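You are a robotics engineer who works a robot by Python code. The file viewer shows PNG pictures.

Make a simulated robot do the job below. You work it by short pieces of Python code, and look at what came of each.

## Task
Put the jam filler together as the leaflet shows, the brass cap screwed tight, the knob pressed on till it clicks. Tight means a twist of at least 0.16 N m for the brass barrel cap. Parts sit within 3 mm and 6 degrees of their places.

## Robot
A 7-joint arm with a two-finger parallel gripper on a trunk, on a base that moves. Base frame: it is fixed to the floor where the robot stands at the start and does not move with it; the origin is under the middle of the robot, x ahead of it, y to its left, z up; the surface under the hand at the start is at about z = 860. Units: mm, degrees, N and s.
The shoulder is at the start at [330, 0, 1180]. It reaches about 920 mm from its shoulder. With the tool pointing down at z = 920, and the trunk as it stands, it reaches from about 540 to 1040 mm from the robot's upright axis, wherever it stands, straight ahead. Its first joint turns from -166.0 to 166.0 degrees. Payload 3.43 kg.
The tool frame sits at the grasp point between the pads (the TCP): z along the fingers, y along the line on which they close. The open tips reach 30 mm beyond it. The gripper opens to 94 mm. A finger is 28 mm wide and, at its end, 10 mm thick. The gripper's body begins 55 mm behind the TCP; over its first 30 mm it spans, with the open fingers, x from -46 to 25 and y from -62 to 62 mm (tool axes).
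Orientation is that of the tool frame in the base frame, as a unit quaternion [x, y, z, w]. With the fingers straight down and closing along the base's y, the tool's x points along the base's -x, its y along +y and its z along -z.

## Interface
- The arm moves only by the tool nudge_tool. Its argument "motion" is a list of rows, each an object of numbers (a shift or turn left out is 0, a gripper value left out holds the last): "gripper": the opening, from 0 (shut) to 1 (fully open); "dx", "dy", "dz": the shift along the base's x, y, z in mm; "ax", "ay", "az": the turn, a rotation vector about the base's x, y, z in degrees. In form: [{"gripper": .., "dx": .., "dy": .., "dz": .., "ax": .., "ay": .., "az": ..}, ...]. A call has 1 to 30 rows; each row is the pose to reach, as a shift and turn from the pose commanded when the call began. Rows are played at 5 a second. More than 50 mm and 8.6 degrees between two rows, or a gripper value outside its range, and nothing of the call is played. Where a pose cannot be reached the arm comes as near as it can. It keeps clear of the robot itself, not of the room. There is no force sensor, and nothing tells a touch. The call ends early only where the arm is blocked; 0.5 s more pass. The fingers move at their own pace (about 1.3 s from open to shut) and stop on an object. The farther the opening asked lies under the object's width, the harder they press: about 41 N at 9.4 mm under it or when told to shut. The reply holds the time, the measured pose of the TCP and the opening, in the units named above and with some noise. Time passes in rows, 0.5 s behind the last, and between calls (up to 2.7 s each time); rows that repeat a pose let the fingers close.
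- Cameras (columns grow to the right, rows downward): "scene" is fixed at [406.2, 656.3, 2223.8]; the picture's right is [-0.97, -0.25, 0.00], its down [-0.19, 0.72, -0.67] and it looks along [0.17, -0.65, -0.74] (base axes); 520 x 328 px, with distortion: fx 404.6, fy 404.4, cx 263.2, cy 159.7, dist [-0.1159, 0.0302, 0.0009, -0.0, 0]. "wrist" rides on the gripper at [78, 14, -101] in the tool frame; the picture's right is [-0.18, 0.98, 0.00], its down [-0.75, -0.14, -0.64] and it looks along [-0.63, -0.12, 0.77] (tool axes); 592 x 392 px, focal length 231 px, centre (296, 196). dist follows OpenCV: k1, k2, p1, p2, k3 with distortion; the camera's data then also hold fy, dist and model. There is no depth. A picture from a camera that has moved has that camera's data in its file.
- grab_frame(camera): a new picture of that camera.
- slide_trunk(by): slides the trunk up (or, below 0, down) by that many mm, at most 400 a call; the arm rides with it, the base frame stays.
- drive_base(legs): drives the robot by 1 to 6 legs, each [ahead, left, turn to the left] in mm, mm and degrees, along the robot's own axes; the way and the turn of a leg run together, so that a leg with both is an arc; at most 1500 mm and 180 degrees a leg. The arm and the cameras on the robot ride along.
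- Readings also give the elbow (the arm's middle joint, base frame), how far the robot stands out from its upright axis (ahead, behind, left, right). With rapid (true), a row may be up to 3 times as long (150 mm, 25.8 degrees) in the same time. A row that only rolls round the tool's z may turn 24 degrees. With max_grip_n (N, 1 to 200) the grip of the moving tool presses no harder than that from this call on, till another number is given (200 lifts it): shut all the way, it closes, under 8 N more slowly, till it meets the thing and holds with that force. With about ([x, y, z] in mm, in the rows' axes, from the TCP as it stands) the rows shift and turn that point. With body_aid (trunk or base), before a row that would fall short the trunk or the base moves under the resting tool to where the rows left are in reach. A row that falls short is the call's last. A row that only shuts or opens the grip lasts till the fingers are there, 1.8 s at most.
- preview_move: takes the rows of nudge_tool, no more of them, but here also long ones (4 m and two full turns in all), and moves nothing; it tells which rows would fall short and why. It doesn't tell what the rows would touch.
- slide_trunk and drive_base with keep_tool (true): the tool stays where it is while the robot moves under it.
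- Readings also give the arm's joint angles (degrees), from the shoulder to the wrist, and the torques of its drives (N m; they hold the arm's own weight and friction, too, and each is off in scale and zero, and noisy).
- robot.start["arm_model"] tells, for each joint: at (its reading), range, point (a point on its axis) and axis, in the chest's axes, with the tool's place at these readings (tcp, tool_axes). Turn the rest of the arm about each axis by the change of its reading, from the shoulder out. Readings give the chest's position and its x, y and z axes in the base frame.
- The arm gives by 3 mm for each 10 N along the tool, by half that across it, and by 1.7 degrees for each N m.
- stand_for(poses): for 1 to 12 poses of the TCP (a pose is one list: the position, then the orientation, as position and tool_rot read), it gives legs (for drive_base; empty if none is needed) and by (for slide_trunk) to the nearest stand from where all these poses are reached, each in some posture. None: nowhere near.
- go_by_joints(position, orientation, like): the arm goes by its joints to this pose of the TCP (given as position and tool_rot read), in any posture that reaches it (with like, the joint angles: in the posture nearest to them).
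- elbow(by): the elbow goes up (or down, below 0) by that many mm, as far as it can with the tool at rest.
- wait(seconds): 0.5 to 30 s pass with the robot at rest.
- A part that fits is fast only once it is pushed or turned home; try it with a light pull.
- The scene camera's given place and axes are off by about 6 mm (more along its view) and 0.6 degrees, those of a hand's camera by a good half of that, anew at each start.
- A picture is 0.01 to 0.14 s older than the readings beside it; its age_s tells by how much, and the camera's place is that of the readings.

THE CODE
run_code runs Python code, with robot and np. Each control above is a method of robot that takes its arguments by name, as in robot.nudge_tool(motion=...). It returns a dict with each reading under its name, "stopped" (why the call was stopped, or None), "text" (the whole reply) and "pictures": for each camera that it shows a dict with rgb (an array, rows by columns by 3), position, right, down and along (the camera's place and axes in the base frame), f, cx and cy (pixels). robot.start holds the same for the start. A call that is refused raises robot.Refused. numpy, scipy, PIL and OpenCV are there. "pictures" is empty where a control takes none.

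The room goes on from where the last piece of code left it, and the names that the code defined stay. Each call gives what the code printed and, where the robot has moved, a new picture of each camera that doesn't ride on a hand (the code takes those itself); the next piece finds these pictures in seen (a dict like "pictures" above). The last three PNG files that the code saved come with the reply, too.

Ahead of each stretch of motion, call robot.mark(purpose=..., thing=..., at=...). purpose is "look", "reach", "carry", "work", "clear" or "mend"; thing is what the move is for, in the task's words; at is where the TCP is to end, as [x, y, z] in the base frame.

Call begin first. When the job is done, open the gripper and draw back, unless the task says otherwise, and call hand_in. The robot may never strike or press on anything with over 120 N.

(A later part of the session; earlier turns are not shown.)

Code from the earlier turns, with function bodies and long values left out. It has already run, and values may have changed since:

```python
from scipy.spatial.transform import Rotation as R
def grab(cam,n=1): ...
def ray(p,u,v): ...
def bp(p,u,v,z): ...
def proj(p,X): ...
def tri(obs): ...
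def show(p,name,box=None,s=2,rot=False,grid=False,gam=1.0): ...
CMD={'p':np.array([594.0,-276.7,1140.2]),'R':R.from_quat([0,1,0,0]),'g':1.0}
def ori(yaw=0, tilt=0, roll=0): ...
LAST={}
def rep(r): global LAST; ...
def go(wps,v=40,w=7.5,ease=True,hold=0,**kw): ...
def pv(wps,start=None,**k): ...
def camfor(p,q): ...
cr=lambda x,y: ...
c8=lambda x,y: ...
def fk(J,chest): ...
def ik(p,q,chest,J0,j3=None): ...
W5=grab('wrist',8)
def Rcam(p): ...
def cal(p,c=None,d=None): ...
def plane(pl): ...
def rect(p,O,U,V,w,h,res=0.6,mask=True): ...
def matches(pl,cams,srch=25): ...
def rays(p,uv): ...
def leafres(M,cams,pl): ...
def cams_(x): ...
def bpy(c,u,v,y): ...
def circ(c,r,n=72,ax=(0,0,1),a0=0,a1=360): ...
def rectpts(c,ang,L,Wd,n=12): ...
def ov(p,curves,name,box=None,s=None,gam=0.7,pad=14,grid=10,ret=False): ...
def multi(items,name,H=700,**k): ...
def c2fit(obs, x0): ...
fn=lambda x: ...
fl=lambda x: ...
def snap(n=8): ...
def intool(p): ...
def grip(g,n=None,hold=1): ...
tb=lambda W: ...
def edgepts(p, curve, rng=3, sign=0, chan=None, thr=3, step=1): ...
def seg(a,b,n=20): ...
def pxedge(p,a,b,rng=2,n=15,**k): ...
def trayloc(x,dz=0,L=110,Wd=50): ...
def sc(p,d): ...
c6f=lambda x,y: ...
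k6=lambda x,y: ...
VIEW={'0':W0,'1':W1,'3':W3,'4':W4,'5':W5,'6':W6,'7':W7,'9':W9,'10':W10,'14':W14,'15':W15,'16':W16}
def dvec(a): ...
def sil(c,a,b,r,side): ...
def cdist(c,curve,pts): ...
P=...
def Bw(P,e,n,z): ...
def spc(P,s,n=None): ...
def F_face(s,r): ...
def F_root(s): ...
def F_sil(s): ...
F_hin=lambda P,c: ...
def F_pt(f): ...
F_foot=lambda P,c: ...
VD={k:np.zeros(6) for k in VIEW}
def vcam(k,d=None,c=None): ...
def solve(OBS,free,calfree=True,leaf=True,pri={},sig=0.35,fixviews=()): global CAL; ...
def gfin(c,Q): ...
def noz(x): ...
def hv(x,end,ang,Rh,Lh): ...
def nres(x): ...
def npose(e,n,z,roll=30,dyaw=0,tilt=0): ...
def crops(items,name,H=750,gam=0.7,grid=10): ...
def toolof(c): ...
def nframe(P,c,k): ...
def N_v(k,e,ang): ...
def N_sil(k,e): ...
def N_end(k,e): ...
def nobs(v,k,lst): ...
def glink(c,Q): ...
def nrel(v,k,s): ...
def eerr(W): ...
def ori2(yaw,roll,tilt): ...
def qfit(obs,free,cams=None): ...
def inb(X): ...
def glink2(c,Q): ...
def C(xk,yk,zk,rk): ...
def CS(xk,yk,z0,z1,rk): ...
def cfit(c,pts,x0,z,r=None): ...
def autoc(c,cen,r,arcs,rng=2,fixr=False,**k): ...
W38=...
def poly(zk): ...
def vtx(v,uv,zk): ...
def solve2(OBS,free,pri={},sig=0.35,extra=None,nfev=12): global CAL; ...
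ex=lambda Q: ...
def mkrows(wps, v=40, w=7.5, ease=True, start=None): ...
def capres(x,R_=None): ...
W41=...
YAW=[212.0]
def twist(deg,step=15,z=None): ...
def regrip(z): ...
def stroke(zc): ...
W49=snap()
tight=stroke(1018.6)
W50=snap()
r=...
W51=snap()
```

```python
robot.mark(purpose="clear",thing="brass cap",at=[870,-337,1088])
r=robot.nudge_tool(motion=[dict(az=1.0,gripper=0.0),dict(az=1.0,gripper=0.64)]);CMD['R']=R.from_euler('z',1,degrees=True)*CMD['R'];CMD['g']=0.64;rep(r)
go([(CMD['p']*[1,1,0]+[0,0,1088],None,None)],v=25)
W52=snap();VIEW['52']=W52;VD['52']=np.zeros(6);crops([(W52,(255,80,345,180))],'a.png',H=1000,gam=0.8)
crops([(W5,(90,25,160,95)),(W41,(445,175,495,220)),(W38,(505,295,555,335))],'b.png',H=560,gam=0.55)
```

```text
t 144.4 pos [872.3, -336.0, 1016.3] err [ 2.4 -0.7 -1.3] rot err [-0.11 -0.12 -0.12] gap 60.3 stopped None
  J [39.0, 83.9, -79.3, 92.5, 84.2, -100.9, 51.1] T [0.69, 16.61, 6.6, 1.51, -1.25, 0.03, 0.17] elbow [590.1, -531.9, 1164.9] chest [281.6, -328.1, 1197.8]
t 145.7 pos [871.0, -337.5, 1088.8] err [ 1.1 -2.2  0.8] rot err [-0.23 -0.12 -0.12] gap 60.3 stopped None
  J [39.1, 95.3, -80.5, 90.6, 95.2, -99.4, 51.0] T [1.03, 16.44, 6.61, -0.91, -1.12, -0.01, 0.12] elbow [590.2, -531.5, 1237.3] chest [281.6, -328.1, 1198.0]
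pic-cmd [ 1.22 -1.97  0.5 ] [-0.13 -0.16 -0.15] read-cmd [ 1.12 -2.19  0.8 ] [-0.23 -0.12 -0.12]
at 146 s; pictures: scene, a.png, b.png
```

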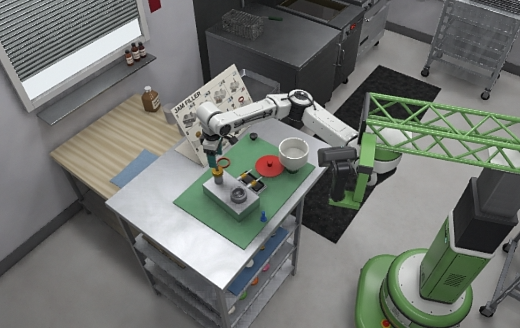

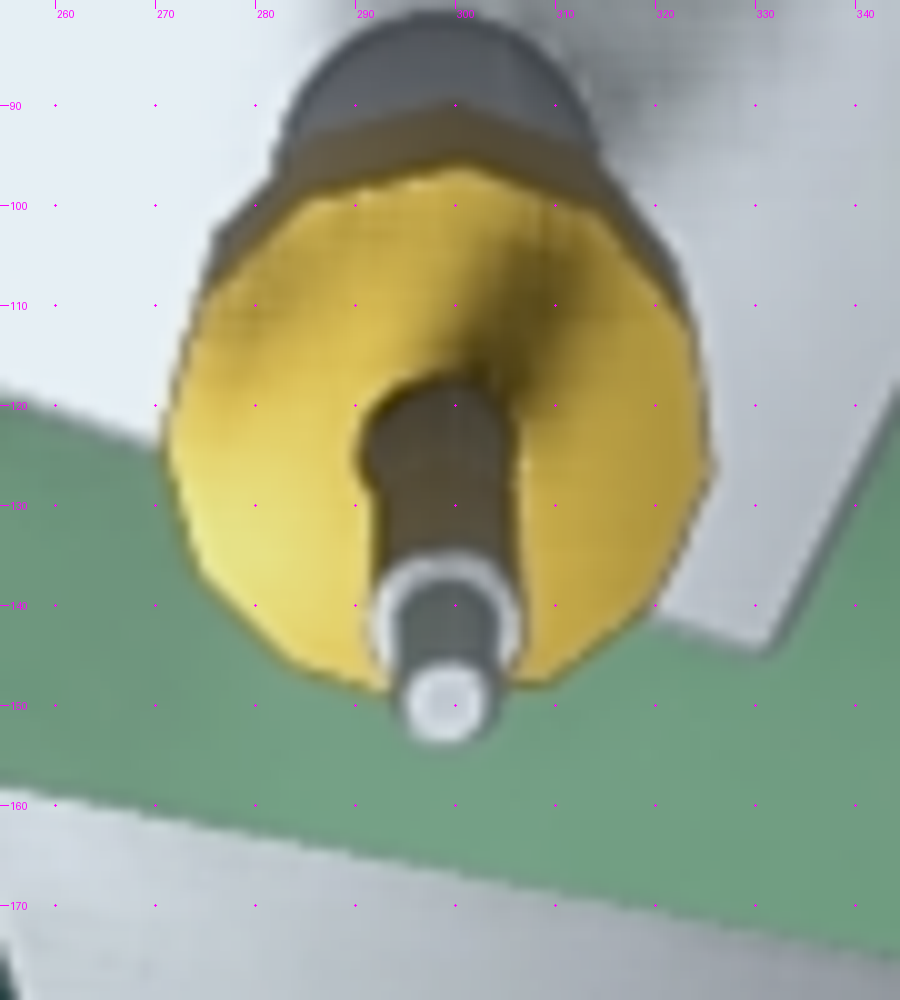

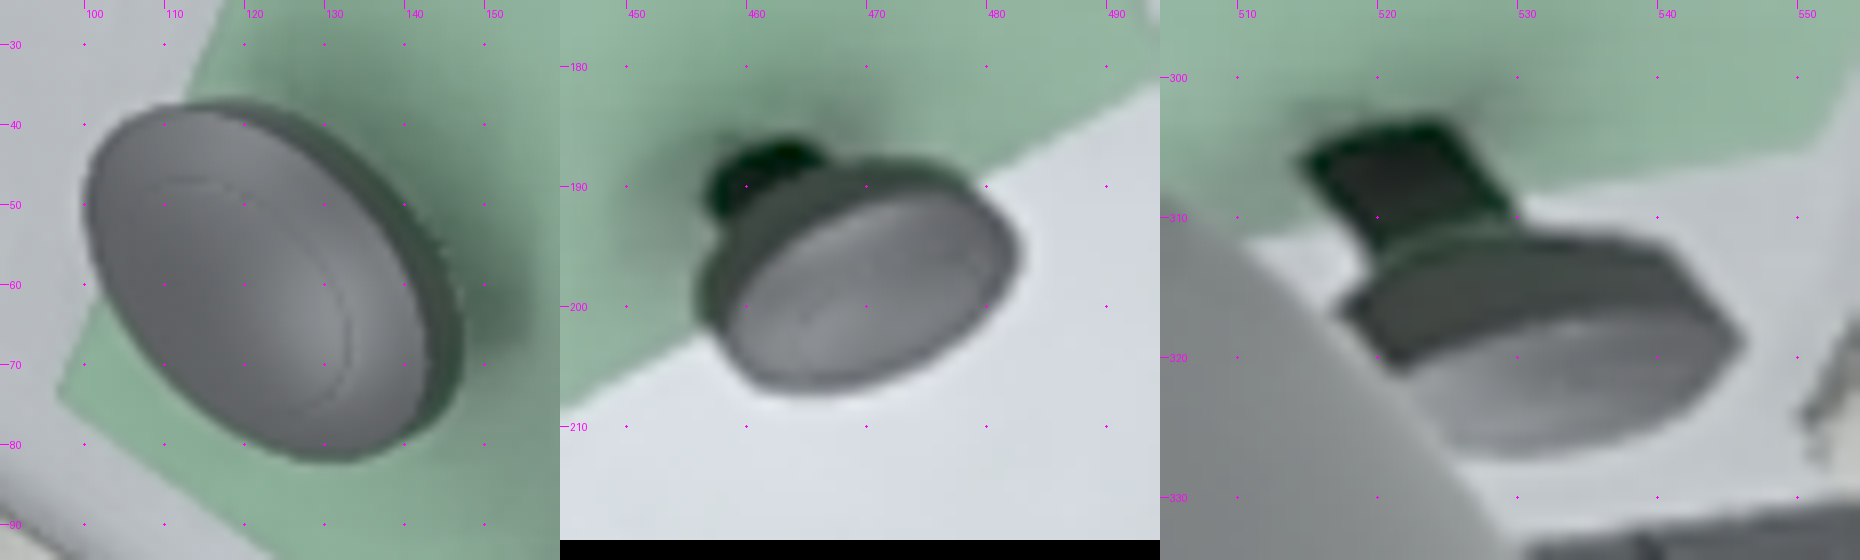

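```python
P.update(kx=815,ky=-672,kz1=900,kz0=891,kR=19,kRs=8)
KO=[('5',C('kx','ky','kz1','kR'),[(99.7,50),(103.5,41),(110,37.6),(130,45.5),(142.8,66),(130,82.4),(115,76),(104,63)]),('5',C('kx','ky','kz0','kR'),[(120,36.8),(134,43.5),(147.5,65)]),
('41',C('kx','ky','kz1','kR'),[(458,202),(462.5,195.3),(475,190.3),(483.2,196),(466,207.5),(477,203.5)]),('41',C('kx','ky','kz0','kR'),[(455.7,199),(472,187.6),(461,191.5)]),('41',C('kx','ky','zm','kRs'),[(463,186.2),(456.7,190.7),(459,187.6)]),
('38',C('kx','ky','kz1','kR'),[(521.5,321.5),(530,318),(540,316.5),(546.3,319)]),('38',C('kx','ky','kz0','kR'),[(517,316.7),(525,312),(540,311.7)]),('38',C('kx','ky','zm','kRs'),[(514.2,306),(523,303)]),('38',CS('kx','ky',865,895,'kRs'),[(518,311),(528.5,308)])]
qfit(KO,['kx','ky','kz1','kz0','kR','kRs'])
c52=vcam('52')
b52=autoc(c52,[870.3,-337.3,930.3],17.9,[(181-60,181+60)]);print(b52)
print('pin top',cfit(c52,[(299,145.7),(294.9,150),(303.2,150),(299,153.8)],[870,-337,3],1044.5),'shoulder',cfit(c52,[(299,134.5),(291.2,141.5),(306.9,141.5),(293,137),(305,137)],[870,-337,6],1032.7))
X=np.array([bp(c52,*v,1000) for v in [(285,99),(301,95.8),(314.5,100.3),(323.5,112),(326,126),(319.5,140.3),(309.5,148.2),(283.5,145.8),(274.3,136.5),(270.7,123),(274.7,109)]]);print(cfit(c52,proj(c52,X),[870,-337,23],1000))
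```

```text
{'kx': 815.74, 'ky': -669.93, 'kz1': 897.33, 'kz0': 889.02, 'kR': 18.66, 'kRs': 7.48} rms 0.37 max 1.0
(array([ 870.73, -337.66,  930.3 ]), 17.55, np.float64(0.22), 20)
pin top (array([ 870.77445588, -337.31972837, 1044.5       ]), np.float64(3.000979875850595), np.float64(0.2)) shoulder (array([ 870.6775671 , -337.26393917, 1032.7       ]), np.float64(5.770736137517318), np.float64(0.06))
(array([ 871.34122824, -337.72750362, 1000.        ]), np.float64(23.51825104385521), np.float64(0.56))
at 146 s; pictures: none, as the robot has not moved
```

```python
robot.mark(purpose="reach",thing="knob",at=[815.7,-670,912])
wp=[((858,-400,1088),None,0.55),((820,-640,1000),ori(0),None),((815.5,-668.5,955),ori(0),None)]
r=pv(wp)
if 'every row' in r['text']:
    go(wp,v=44)
    W53=snap();show(W53,'a.png',None,2);crops([(W53,(260,100,335,175))],'b.png',H=900,gam=0.6)
```

```text
11 every row is in reach
t 148.1 pos [815.5, -670.5, 955.2] err [ 0.  -2.   0.2] rot err [0.11 0.   0.  ] gap 51.3 stopped None
  J [65.0, 83.3, -87.1, 78.2, 83.0, -91.5, 13.0] T [0.8, 18.0, 5.68, 1.75, -1.33, 0.11, 0.21] elbow [470.9, -645.5, 1156.4] chest [282.8, -327.9, 1198.8]
pic-cmd [-0.91 -2.51  0.17] [ 0.22 -0.05  0.  ] read-cmd [ 0.  -2.   0.2] [0.11 0.   0.  ]
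at 148 s; pictures: scene, a.png, b.png
```

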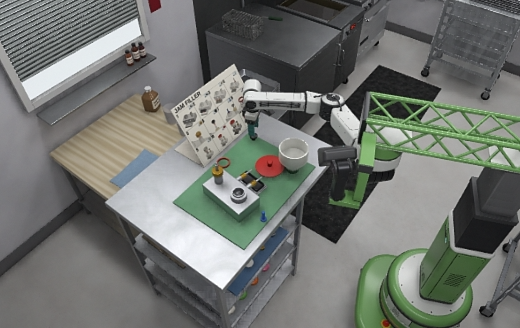

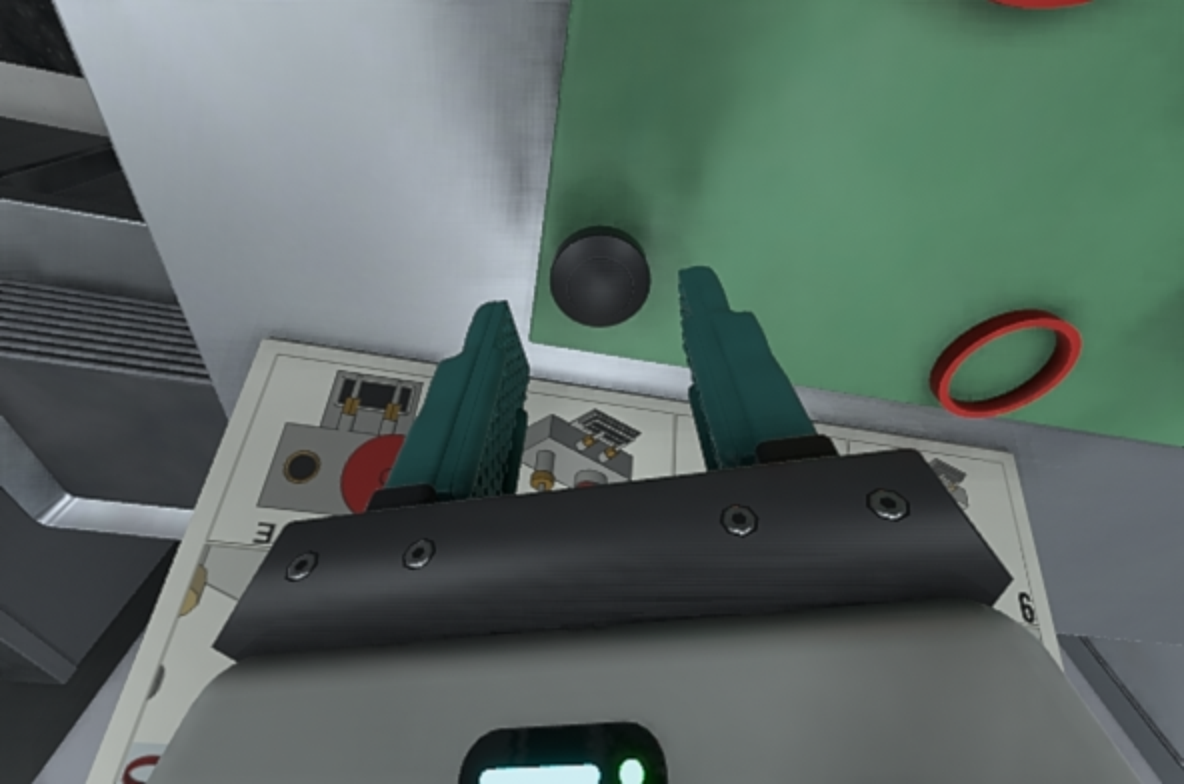

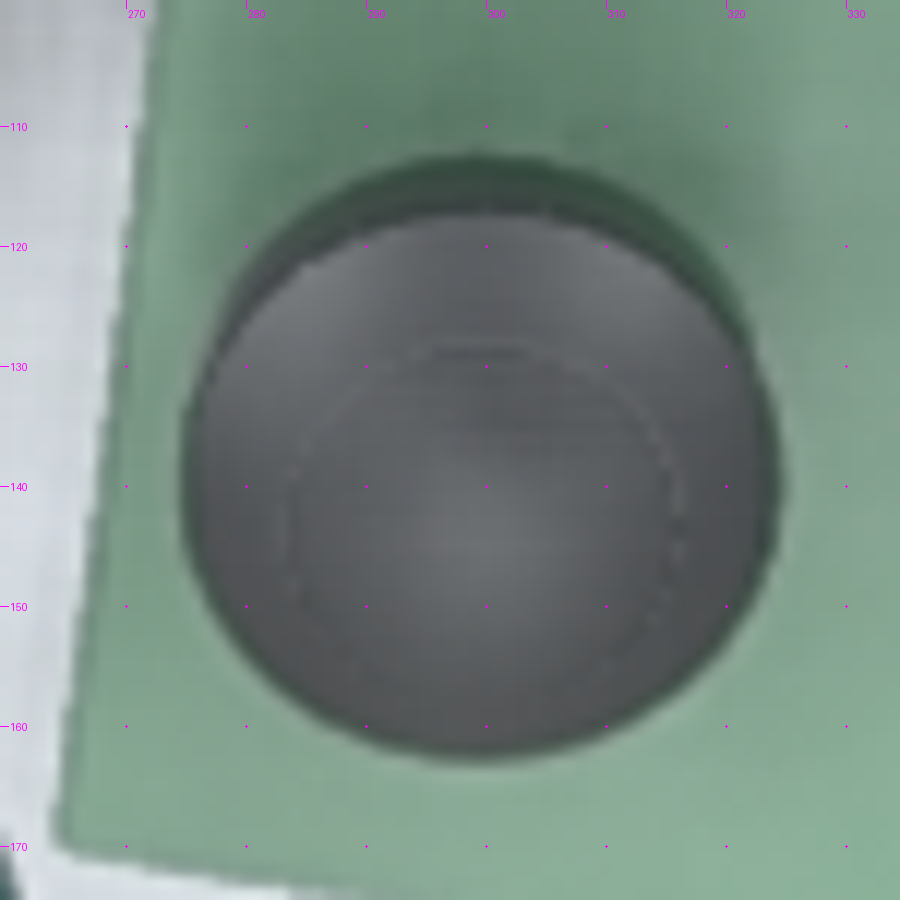

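```python
VIEW['53']=W53;VD['53']=np.zeros(6);c53=vcam('53')
K53=[('53',C('kx','ky','kz1','kR'),[(300,117.1),(285,122),(315,122),(274.5,140),(324.9,140),(299.5,163.2),(283,157),(316,157)]),('53',C('kx','ky','kz0','kR'),[(299.5,112.2),(286,116),(313,116)])]
qfit(KO+K53,['kx','ky','kz1','kz0','kR','kRs'])
kk=cfit(c53,K53[0][2],[816,-670,18.6],P['kz1']);print(kk,W53['t'])
pk=CMD['p']+(kk[0]-W53['t'])*[1,1,0];print(pk)
go([((pk[0],pk[1],935),None,None),((pk[0],pk[1],912),None,None)],v=20)
W54=snap()
grip(0.0,38)
W55=snap();crops([(W54,(255,120,345,215)),(W55,(255,120,345,215))],'a.png',H=855,gam=0.6)
```

```text
{'kx': 815.56, 'ky': -669.94, 'kz1': 897.33, 'kz0': 888.61, 'kR': 18.57, 'kRs': 7.48} rms 0.38 max 1.2
(array([ 815.46637879, -669.90545595,  897.33169319]), np.float64(18.436137987129612), np.float64(0.35)) [ 815.04457544 -670.75700659  955.18316625]
[ 815.92180334 -667.64844936  955.        ]
t 149.2 pos [815.8, -669.3, 912.1] err [-0.1 -1.7  0.1] rot err [0.11 0.   0.  ] gap 51.3 stopped None
  J [64.5, 80.2, -89.9, 76.7, 80.5, -87.9, 12.4] T [0.26, 17.67, 5.97, 1.21, -1.3, 0.09, 0.16] elbow [473.6, -639.8, 1136.6] chest [282.9, -327.9, 1198.9]
pic-cmd [ 0.92 -2.36  1.1 ] [ 0.12  0.09 -0.02] read-cmd [-0.12 -1.65  0.1 ] [0.11 0.   0.  ]
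t 150.2 pos [815.7, -669.5, 913.7] err [-0.2 -1.9  1.7] rot err [0.11 0.   0.  ] gap 36.1 stopped None
  J [64.6, 80.2, -89.8, 76.7, 80.5, -88.0, 12.4] T [0.39, 17.99, 5.88, 1.54, -1.2, 0.0, 0.18] elbow [473.6, -639.8, 1136.6] chest [282.9, -327.9, 1198.9]
pic-cmd [ 0.38 -2.87  1.47] [ 0.12  0.11 -0.02] read-cmd [-0.22 -1.85  1.7 ] [0.11 0.   0.  ]
at 150 s; pictures: scene, a.png
```

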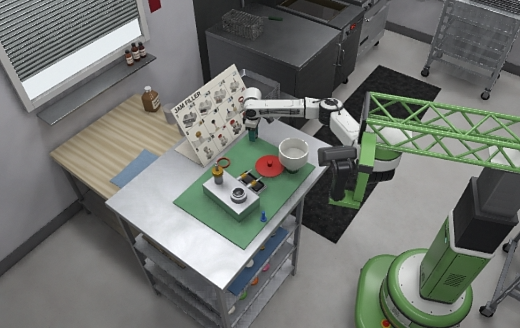

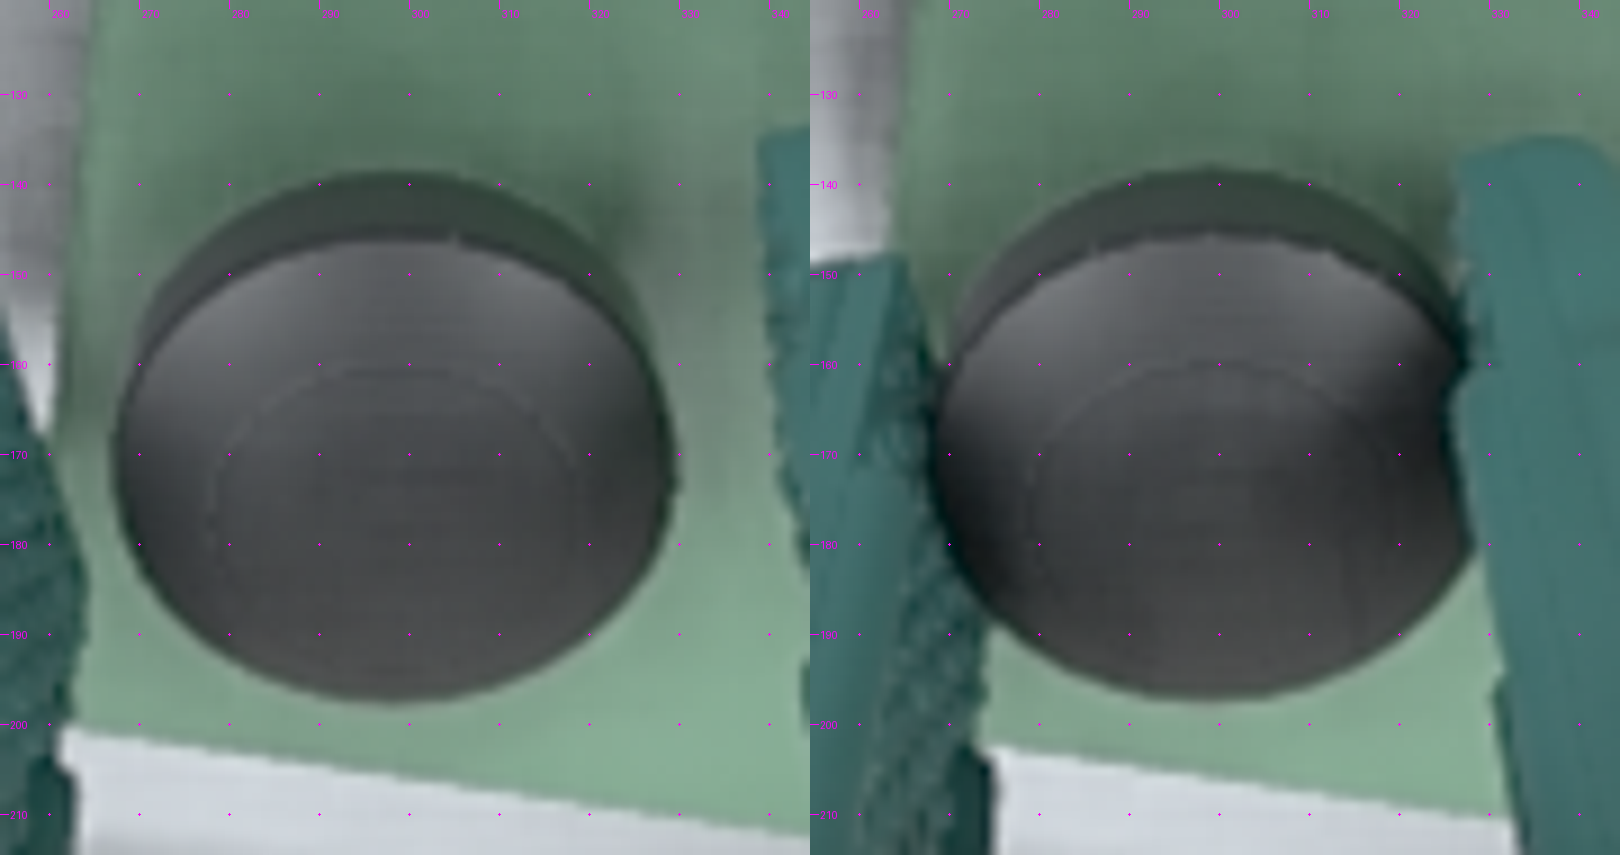

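```python
robot.mark(purpose="carry",thing="knob",at=[870.5,-337,1076])
wp=[((817,-664,960),None,None),((850,-450,1115),ori(1),None),((866,-360,1128),None,None),((869.8,-335.5,1120),ori(1.5),None)]
r=pv(wp)
if 'every row' in r['text']:
    go(wp,v=42)
    W56=snap();crops([(W56,(255,70,345,205))],'a.png',H=1080,gam=0.7)
```

```text
12 every row is in reach
t 153.0 pos [870.5, -337.9, 1120.1] err [ 0.7 -2.4  0.1] rot err [0.11 0.35 0.1 ] gap 36.1 stopped None
  J [38.9, 99.9, -81.0, 88.5, 100.1, -99.3, 49.8] T [1.61, 16.04, 6.41, -1.37, -1.36, 0.12, 0.14] elbow [588.0, -528.2, 1262.0] chest [283.1, -326.9, 1197.3]
pic-cmd [ 0.16 -1.92  0.17] [ 0.09  0.26 -0.03] read-cmd [ 0.7 -2.4  0.1] [0.11 0.35 0.1 ]
at 153 s; pictures: scene, a.png
```

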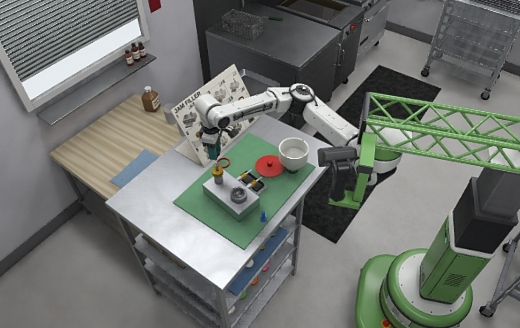

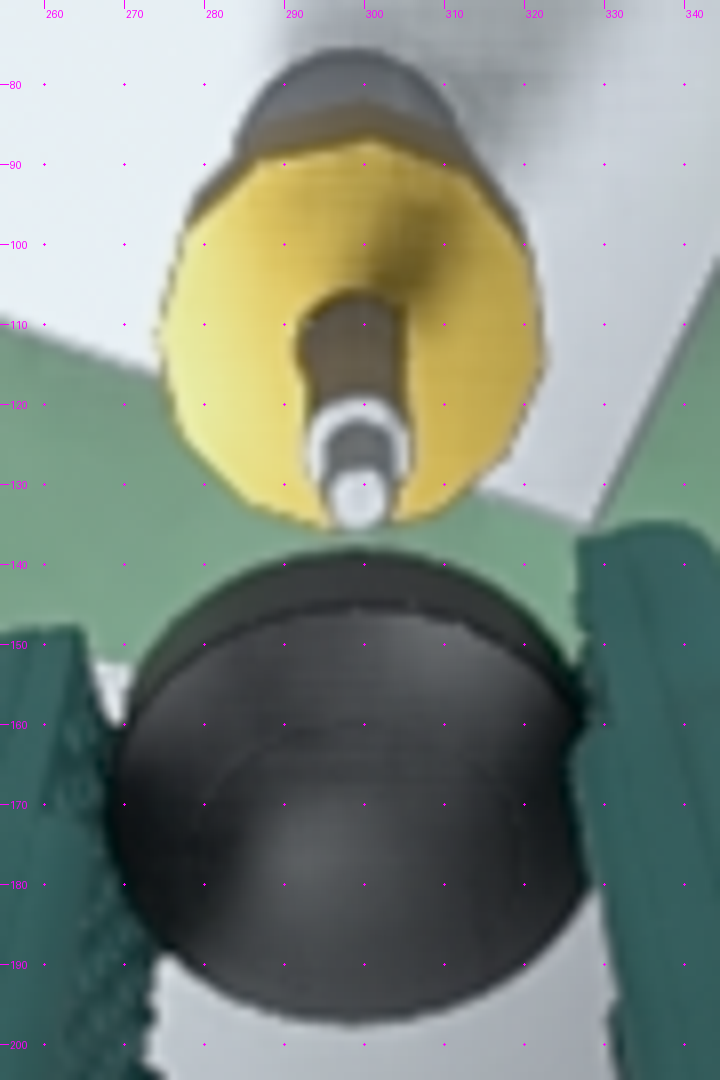

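```python
c56=cal(W56);ct=intool(W56)
kpts=[(299,145.4),(283,150.4),(315,149.5),(298.7,197.5),(280,191),(318,191),(270.5,183.5),(326.5,183)]
kt=cfit(ct,kpts,[0,0,18.6],15.6);print('knob in tool',kt,cfit(ct,[(299,138),(283,143),(315,142.2),(274,151.7),(323,150)],[0,0,18.6],24.3))
pin=cfit(c56,[(299.3,128),(295.8,131.7),(302.9,131.7),(299.3,135.3)],[870,-337,3],1044.5);sh=cfit(c56,[(299.3,118.7),(292.7,125),(305.9,125),(294.5,120.6),(304,120.6)],[870,-337,6],1032.7);print(pin,sh)
stem=W56['t']+W56['q'].apply([kt[0][0],kt[0][1],42.7]);print(stem)
capc=autoc(c56,[871,-337.7,1000],23.2,[(90,270)],rng=2.5);print('cap',capc)
dl=((pin[0]+sh[0])/2-stem)*[1,1,0];print(dl);assert np.linalg.norm(dl)<3
pk=CMD['p']+dl
go([((pk[0],pk[1],1090),None,None)],v=12)
W57=snap();c57=cal(W57)
capc2=autoc(c57,[871,-337.7,1000],23.2,[(90,270)],rng=2.5);stem2=W57['t']+W57['q'].apply([kt[0][0],kt[0][1],42.7])
print('cap',capc2,'stem',stem2,'pin - stem',capc2[0]-capc[0]+(pin[0]+sh[0])/2-stem2)
crops([(W57,(255,70,345,205))],'a.png',H=1080,gam=0.7)
```

```text
knob in tool (array([-0.22457953, -0.23347861, 15.6       ]), np.float64(18.45200586448336), np.float64(0.93)) (array([ 1.27961219,  0.21612608, 24.3       ]), np.float64(17.28978844163579), np.float64(0.31))
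(array([ 870.25766517, -336.94609044, 1044.5       ]), np.float64(2.9588091814568283), np.float64(0.15)) (array([ 869.70245959, -336.81041265, 1032.7       ]), np.float64(5.55239924690521), np.float64(0.06))
[ 870.23535646 -337.81231864 1077.43311952]
cap (array([ 871.72, -337.52, 1000.  ]), 23.33, np.float64(1.38), 27)
[-0.25529408  0.93406709 -0.        ]
t 154.0 pos [869.7, -335.0, 1091.0] err [ 0.2 -0.4  1. ] rot err [0.23 0.23 0.1 ] gap 36.1 stopped None
  J [39.3, 98.0, -83.3, 90.2, 98.4, -96.6, 50.6] T [0.38, 16.76, 6.65, -0.96, -1.34, 0.05, 0.2] elbow [588.1, -531.7, 1252.9] chest [281.7, -327.0, 1196.6]
pic-cmd [ 1.16 -0.36 -0.1 ] [0.18 0.3  0.01] read-cmd [ 0.16 -0.43  1.  ] [0.23 0.23 0.1 ]
cap (array([ 871.88, -336.71, 1000.  ]), 23.17, np.float64(1.34), 27) stem [ 870.23603213 -335.03878551 1047.74993638] pin - stem [-0.09596975 -1.02946603 -9.14993638]
at 154 s; pictures: scene, a.png
```

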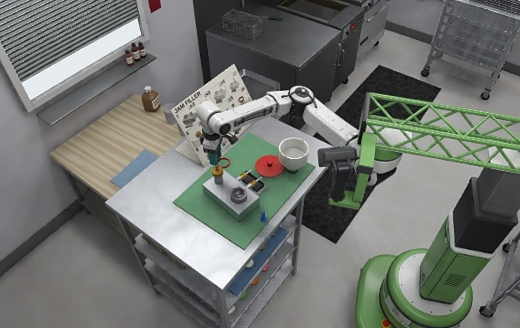

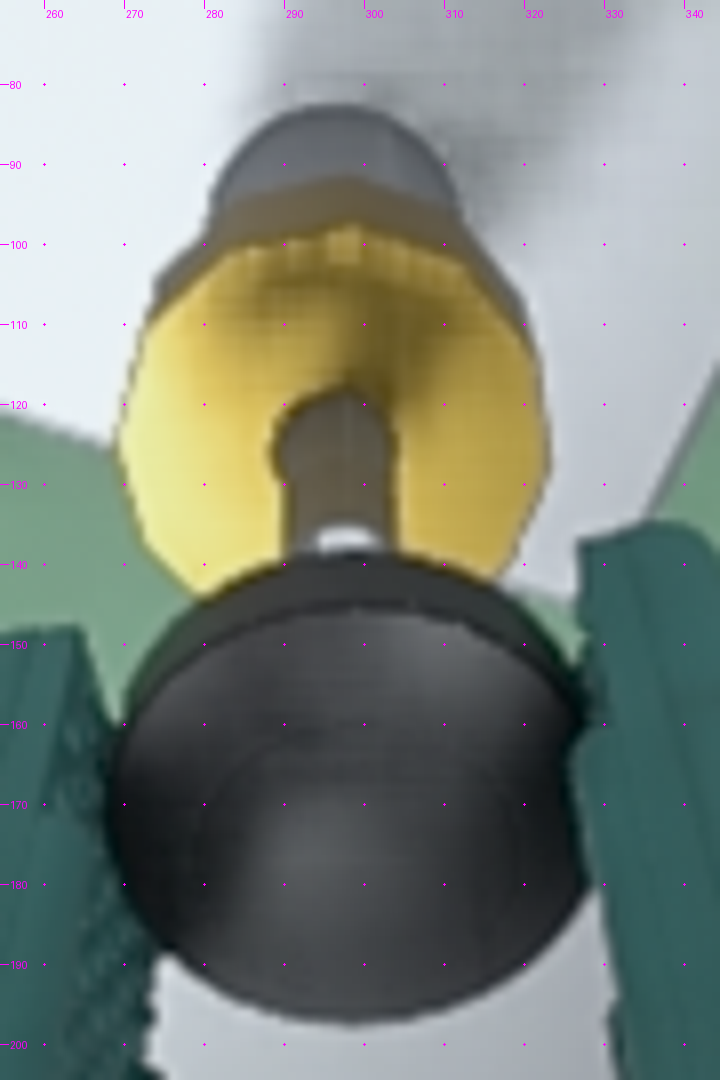

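```python
def pinoff(W):
    c=cal(W);cc=autoc(c,[871,-337.7,1000],23.2,[(90,270)],rng=2.5);st=W['t']+W['q'].apply([kt[0][0],kt[0][1],42.7])
    print('pin - stem',(cc[0]-capc[0]+(pin[0]+sh[0])/2-st)[:2].round(2),'stem z',st[2].round(1))
pk=pk+[-0.1,-1.1,0]
go([((pk[0],pk[1],1088.5),None,None)],v=5,ease=False)
W58=snap();pinoff(W58)
```

```text
t 154.6 pos [869.4, -336.9, 1088.8] err [-0.  -1.2  0.3] rot err [0.11 0.23 0.1 ] gap 36.1 stopped None
  J [39.6, 97.9, -83.3, 90.5, 98.2, -96.6, 50.5] T [0.88, 15.87, 6.71, -0.79, -1.22, 0.04, 0.13] elbow [589.0, -531.8, 1252.6] chest [281.6, -327.0, 1196.6]
pic-cmd [-0.8  -1.56 -0.35] [ 0.07  0.28 -0.  ] read-cmd [-0.04 -1.23  0.3 ] [0.11 0.23 0.1 ]
pin - stem [0.27 0.78] stem z 1045.8
at 155 s; pictures: scene
```

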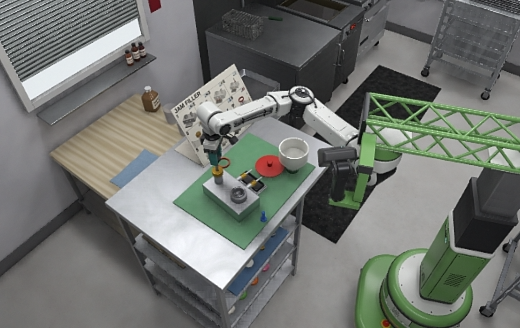

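```python
pk=pk+[0.2,0.4,0]
robot.mark(purpose="work",thing="knob",at=[870.3,-337,1075.5])
go([((pk[0],pk[1],1081.5),None,None)],v=3.5,ease=False)
W59=snap();pinoff(W59);crops([(W58,(255,80,345,205)),(W59,(255,80,345,205))],'a.png',H=875,gam=0.7)
```

```text
t 155.7 pos [870.4, -337.3, 1081.8] err [ 0.8 -2.   0.3] rot err [0.11 0.23 0.1 ] gap 36.1 stopped None
  J [39.5, 97.3, -83.7, 90.7, 97.6, -96.2, 50.6] T [0.34, 16.2, 6.49, -0.71, -1.33, 0.11, 0.16] elbow [589.0, -534.3, 1247.6] chest [281.6, -327.0, 1196.6]
pic-cmd [ 0.44 -1.24 -0.33] [0.04 0.27 0.12] read-cmd [ 0.76 -2.03  0.3 ] [0.11 0.23 0.1 ]
pin - stem [-0.56  0.17] stem z 1038.8
at 156 s; pictures: scene, a.png
```

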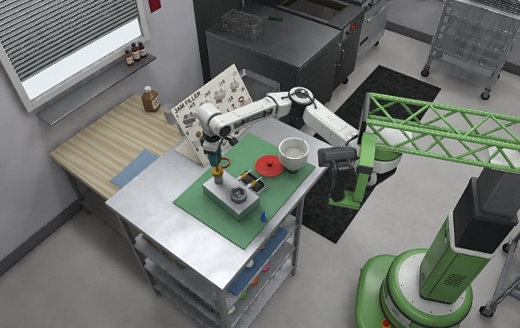

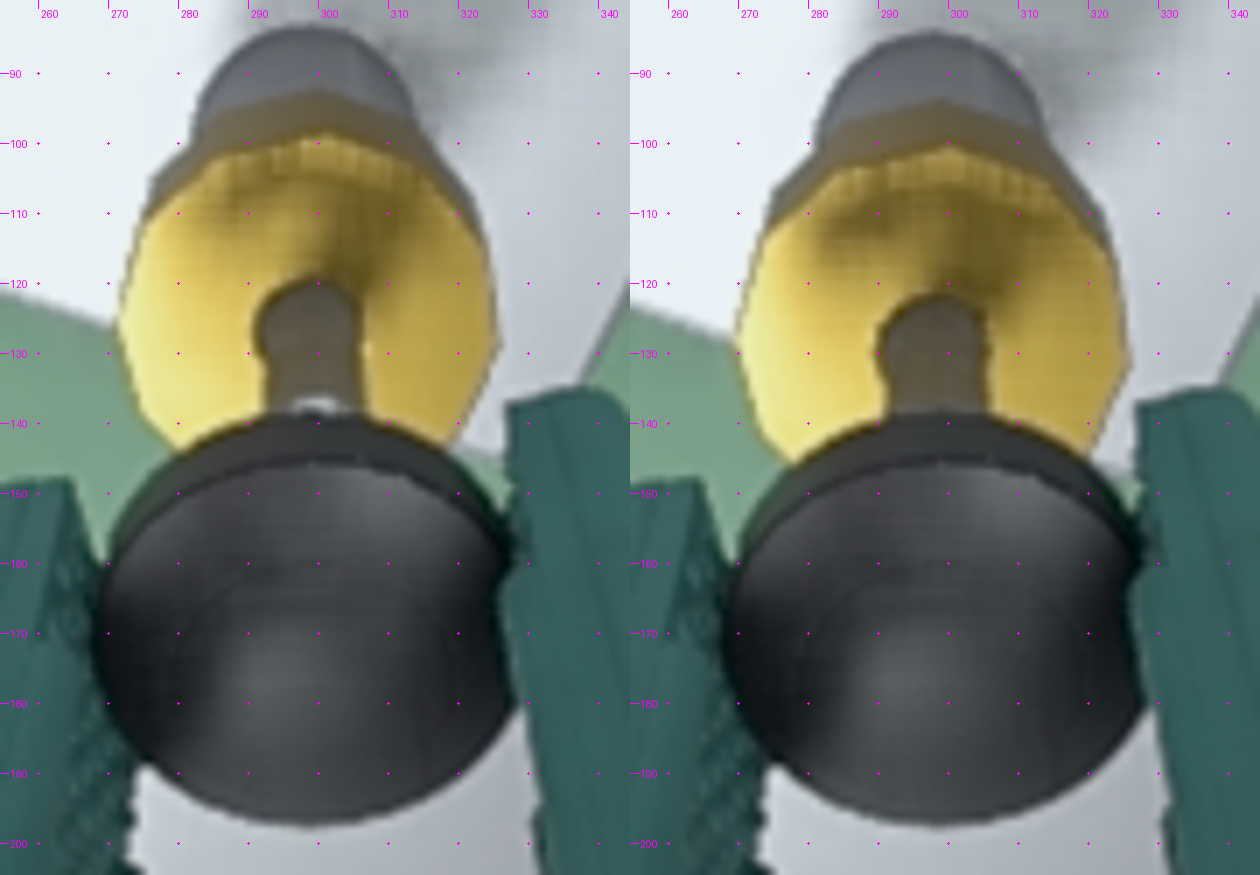

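```python
Ws=[]
for z in (1074,1070,1066):
    go([((pk[0],pk[1],z),None,None)],v=4,ease=False)
    Ws.append(snap());pinoff(Ws[-1])
crops([(W,(262,85,338,205)) for W in Ws],'a.png',H=720,gam=0.7)
```

```text
t 156.5 pos [869.7, -336.8, 1075.2] err [ 0.1 -1.5  1.2] rot err [ 0.23 -0.11 -0.12] gap 36.1 stopped None
  J [39.7, 96.6, -84.0, 91.2, 96.8, -95.6, 50.8] T [0.77, 15.3, 5.99, -0.93, -0.66, -0.34, 0.13] elbow [587.7, -536.7, 1242.0] chest [281.7, -327.0, 1196.7]
pic-cmd [ 0.65 -1.22  0.83] [ 0.23 -0.02  0.11] read-cmd [ 0.06 -1.53  1.2 ] [ 0.23 -0.11 -0.12]
pin - stem [-0.71  0.39] stem z 1032.3
t 156.8 pos [870.0, -336.9, 1075.1] err [ 0.4 -1.6  5.1] rot err [ 0.23  0.   -0.12] gap 36.1 stopped None
  J [39.6, 96.5, -84.0, 91.0, 96.8, -95.7, 50.7] T [0.35, 12.64, 3.59, -0.78, -0.46, -0.12, 0.14] elbow [589.3, -534.4, 1243.1] chest [281.3, -327.0, 1196.9]
pic-cmd [ 1.01 -1.22  4.72] [0.23 0.06 0.12] read-cmd [ 0.36 -1.63  5.1 ] [ 0.23  0.   -0.12]
pin - stem [-0.91  0.38] stem z 1032.2
t 157.3 pos [870.1, -336.7, 1075.0] err [ 0.5 -1.4  9. ] rot err [ 0.23  0.   -0.12] gap 36.1 stopped None
  J [39.6, 97.2, -84.9, 90.8, 97.5, -94.9, 50.5] T [0.26, 10.92, 1.23, -0.96, 0.09, 0.52, 0.12] elbow [589.2, -531.1, 1244.2] chest [280.8, -327.0, 1196.8]
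pic-cmd [ 0.61 -0.39  8.51] [0.22 0.07 0.15] read-cmd [ 0.46 -1.43  9.  ] [ 0.23  0.   -0.12]
pin - stem [-1.15  0.4 ] stem z 1032.1
at 157 s; pictures: scene, a.png
```

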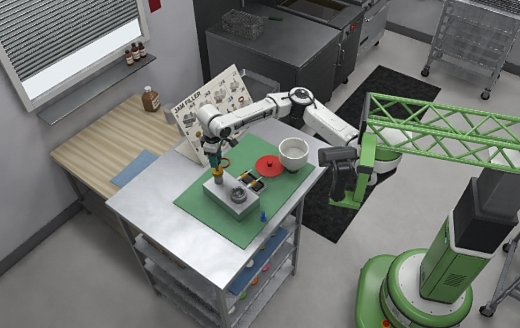

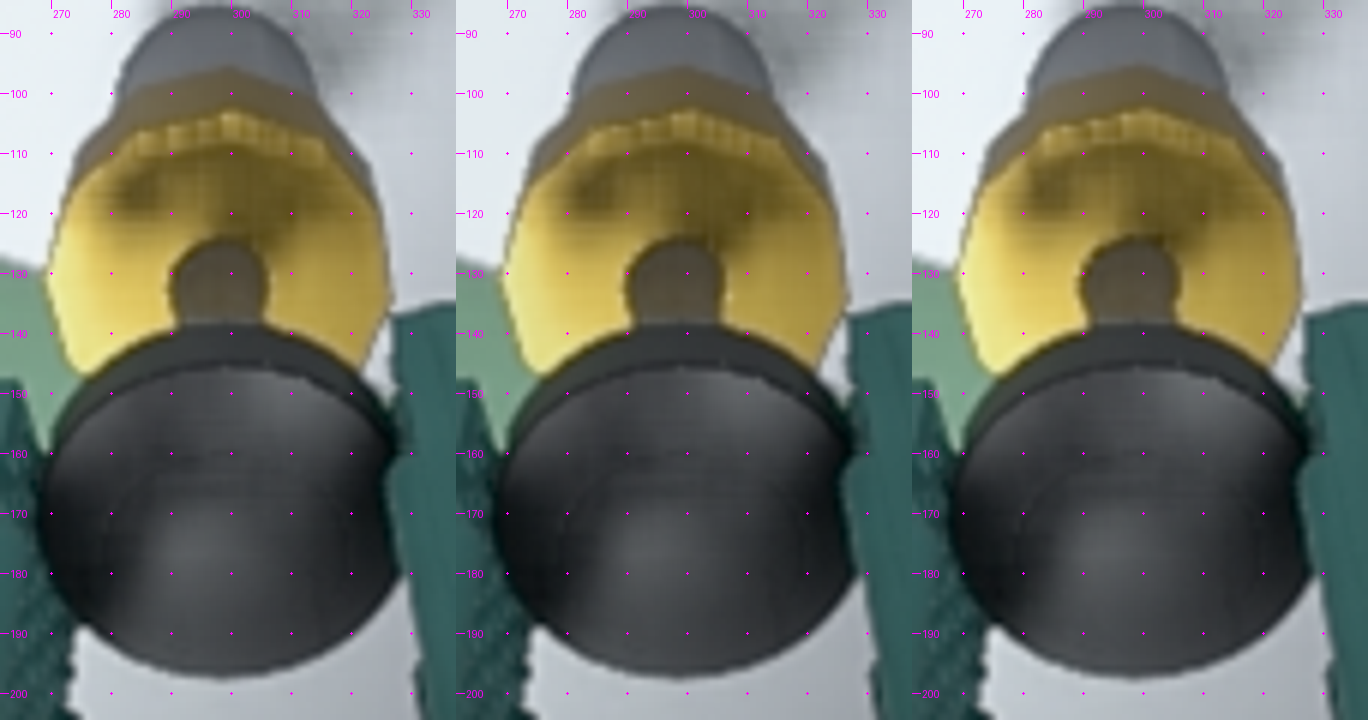

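```python
def jac(J,ch):
    p,q,_=fk(J,ch);Jm=[]
    for j in range(7):
        d=np.array(J,float);d[j]+=0.01;p2,q2,_=fk(d,ch);Jm.append(np.r_[(p2-p)/1000,(q2*q.inv()).as_rotvec()]/np.radians(0.01))
    return np.array(Jm).T
Jm=jac(LAST['joint angles'],np.array(LAST['chest position']));print(Jm[2].round(3))
T0=np.array([0.34,16.2,6.49,-0.71,-1.33,0.11,0.16])
for T in ([0.35,12.64,3.59,-0.78,-0.46,-0.12,0.14],LAST['joint torques']):
    dT=np.array(T)-T0;print(np.linalg.lstsq(Jm[:3].T,dT,rcond=None)[0].round(1),(dT/Jm[2])[1:3].round(1))
```

```text
[ 0.     0.461  0.365 -0.033 -0.064  0.     0.   ]
[-0.4 -0.2 -7.7] [-7.7 -8. ]
[  1.1  -0.2 -12.9] [-11.5 -14.4]
at 157 s; pictures: none, as the robot has not moved
```

```python
go([((pk[0],pk[1],1058),None,None)],v=4,ease=False,hold=1)
W60=snap();pinoff(W60)
dT=np.array(LAST['joint torques'])-T0;print(np.linalg.lstsq(Jm[:3].T,dT,rcond=None)[0].round(1))
crops([(W,(262,85,338,205)) for W in (Ws[0],W60)],'a.png',H=840,gam=0.7)
```

```text
t 158.0 pos [870.2, -336.7, 1075.7] err [ 0.6 -1.4 17.7] rot err [ 0.12 -0.34 -0.01] gap 36.1 stopped None
  J [39.6, 97.0, -84.8, 91.0, 97.0, -94.8, 50.6] T [0.53, 5.48, -2.44, 0.31, 1.26, 0.58, 0.19] elbow [589.6, -534.0, 1245.2] chest [280.4, -327.1, 1197.0]
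pic-cmd [ 1.19 -2.13 17.75] [ 0.05 -0.23 -0.02] read-cmd [ 0.56 -1.43 17.7 ] [ 0.12 -0.34 -0.01]
pin - stem [-0.98  0.2 ] stem z 1033.0
[ -1.9   0.1 -23.5]
at 158 s; pictures: scene, a.png
```

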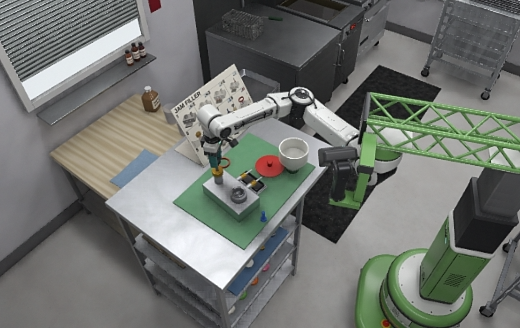

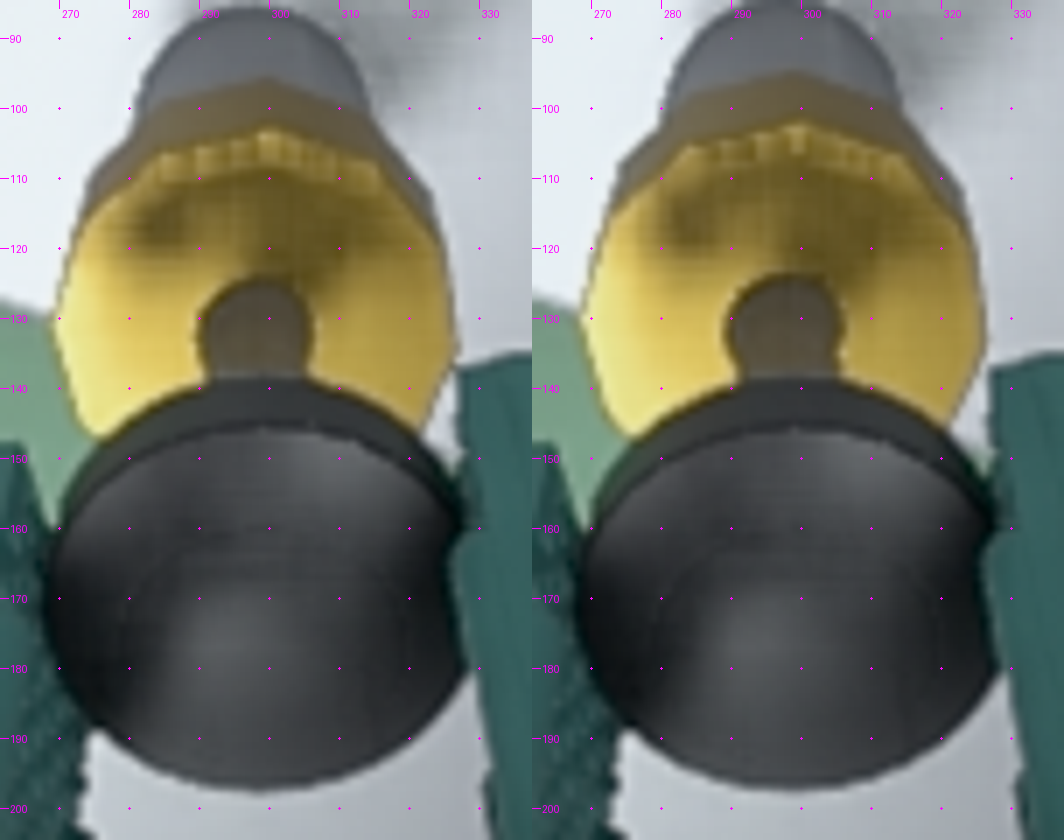

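```python
go([((pk[0],pk[1],1076),None,None)],v=9,ease=False)
go([((pk[0],pk[1],1105),None,None),((pk[0],pk[1],1114),None,None)],v=8,ease=False)
W61=snap();dT=np.array(LAST['joint torques'])-T0;print(np.linalg.lstsq(Jm[:3].T,dT,rcond=None)[0].round(1))
crops([(W,(262,70,338,205)) for W in (W56,W61)],'a.png',H=945,gam=0.7)
```

```text
t 158.7 pos [870.1, -337.0, 1076.2] err [ 0.5 -1.7  0.2] rot err [0.11 0.   0.1 ] gap 36.1 stopped None
  J [39.7, 97.1, -84.5, 91.1, 97.3, -95.2, 50.7] T [1.17, 16.06, 6.66, -0.52, -0.95, -0.16, 0.19] elbow [589.6, -534.0, 1245.2] chest [281.8, -327.9, 1195.4]
t 160.3 pos [871.1, -336.2, 1114.7] err [ 1.5 -0.9  0.7] rot err [0.11 0.23 0.1 ] gap 36.1 stopped None
  J [38.8, 99.7, -81.3, 88.6, 99.9, -98.8, 49.9] T [0.46, 16.35, 6.37, -1.23, -1.31, 0.06, 0.16] elbow [592.4, -527.0, 1264.5] chest [281.4, -327.4, 1197.2]
pic-cmd [ 1.24 -2.27  1.29] [0.17 0.31 0.01] read-cmd [ 1.46 -0.93  0.7 ] [0.11 0.23 0.1 ]
[ 1.  -0.4 -0.1]
at 160 s; pictures: scene, a.png
```

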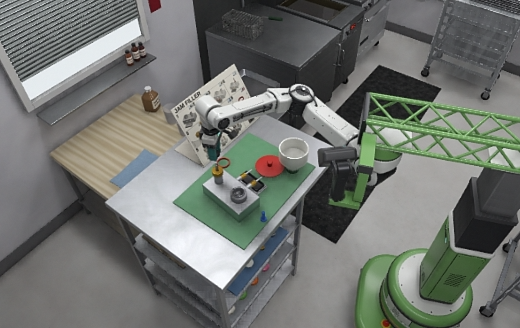

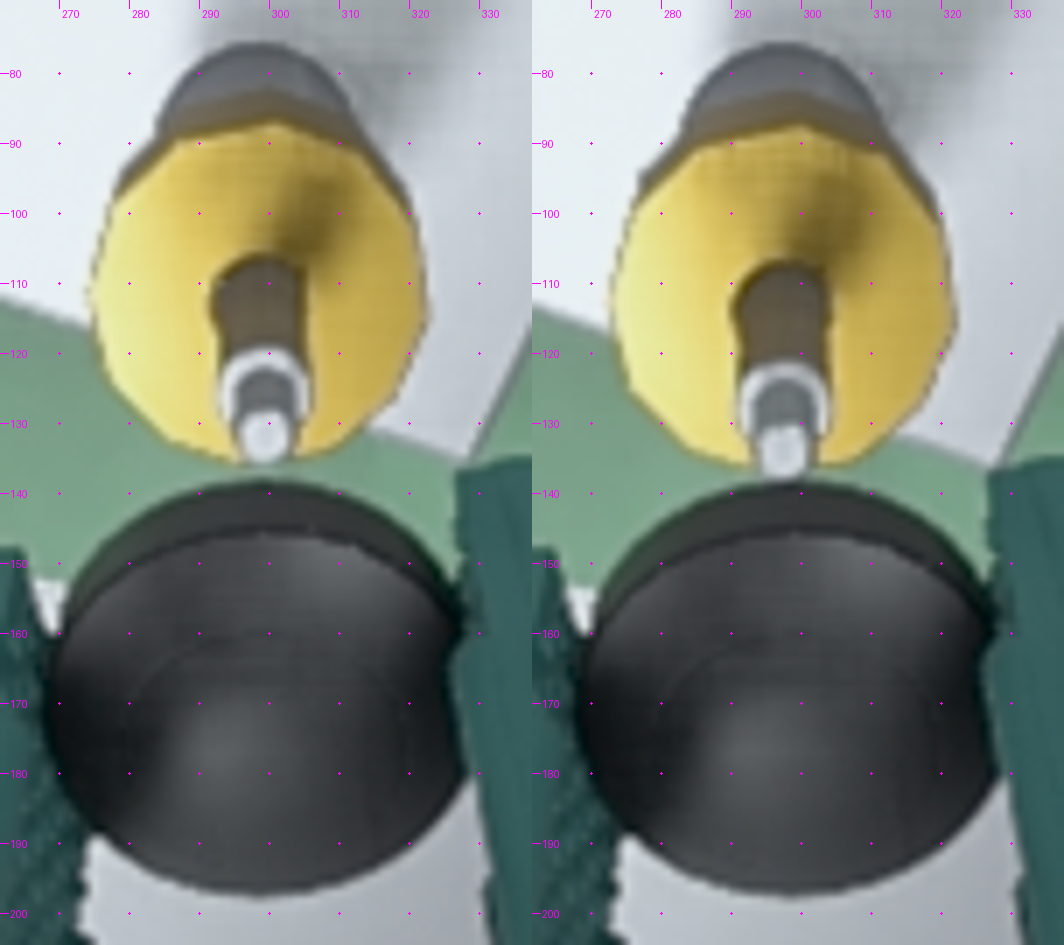

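```python
robot.mark(purpose="work",thing="knob",at=[870.3,-337,1074])
c61=cal(W61)
print(cfit(c61,[(297.5,121),(290.9,127.5),(304.3,127.5),(292.6,123),(302.5,123)],[870,-337,6],1032.7),autoc(c61,[871,-337.7,1000],23.2,[(90,270)],rng=2.5),W61['t']+W61['q'].apply([kt[0][0],kt[0][1],42.7]))
pk=pk+[-0.4,0,0]
go([((pk[0],pk[1],1089),None,None)],v=12)
W62=snap();pinoff(W62)
```

```text
(array([ 870.17820848, -337.370625  , 1032.7       ]), np.float64(5.523663074398799), np.float64(0.07)) (array([ 871.58, -337.6 , 1000.  ]), 23.39, np.float64(1.11), 26) [ 871.02295284 -336.99021855 1072.29336034]
t 161.4 pos [870.4, -338.0, 1089.3] err [ 1.2 -2.7  0.3] rot err [0.11 0.23 0.1 ] gap 36.1 stopped None
  J [39.4, 97.8, -83.4, 90.3, 98.1, -96.5, 50.4] T [-0.17, 16.34, 6.46, -1.51, -1.3, 0.07, 0.14] elbow [586.1, -533.4, 1254.7] chest [280.9, -327.9, 1197.2]
pic-cmd [ 1.4  -2.63  0.03] [ 0.12  0.22 -0.04] read-cmd [ 1.16 -2.73  0.3 ] [0.11 0.23 0.1 ]
pin - stem [-0.62  0.81] stem z 1046.5
at 161 s; pictures: scene
```

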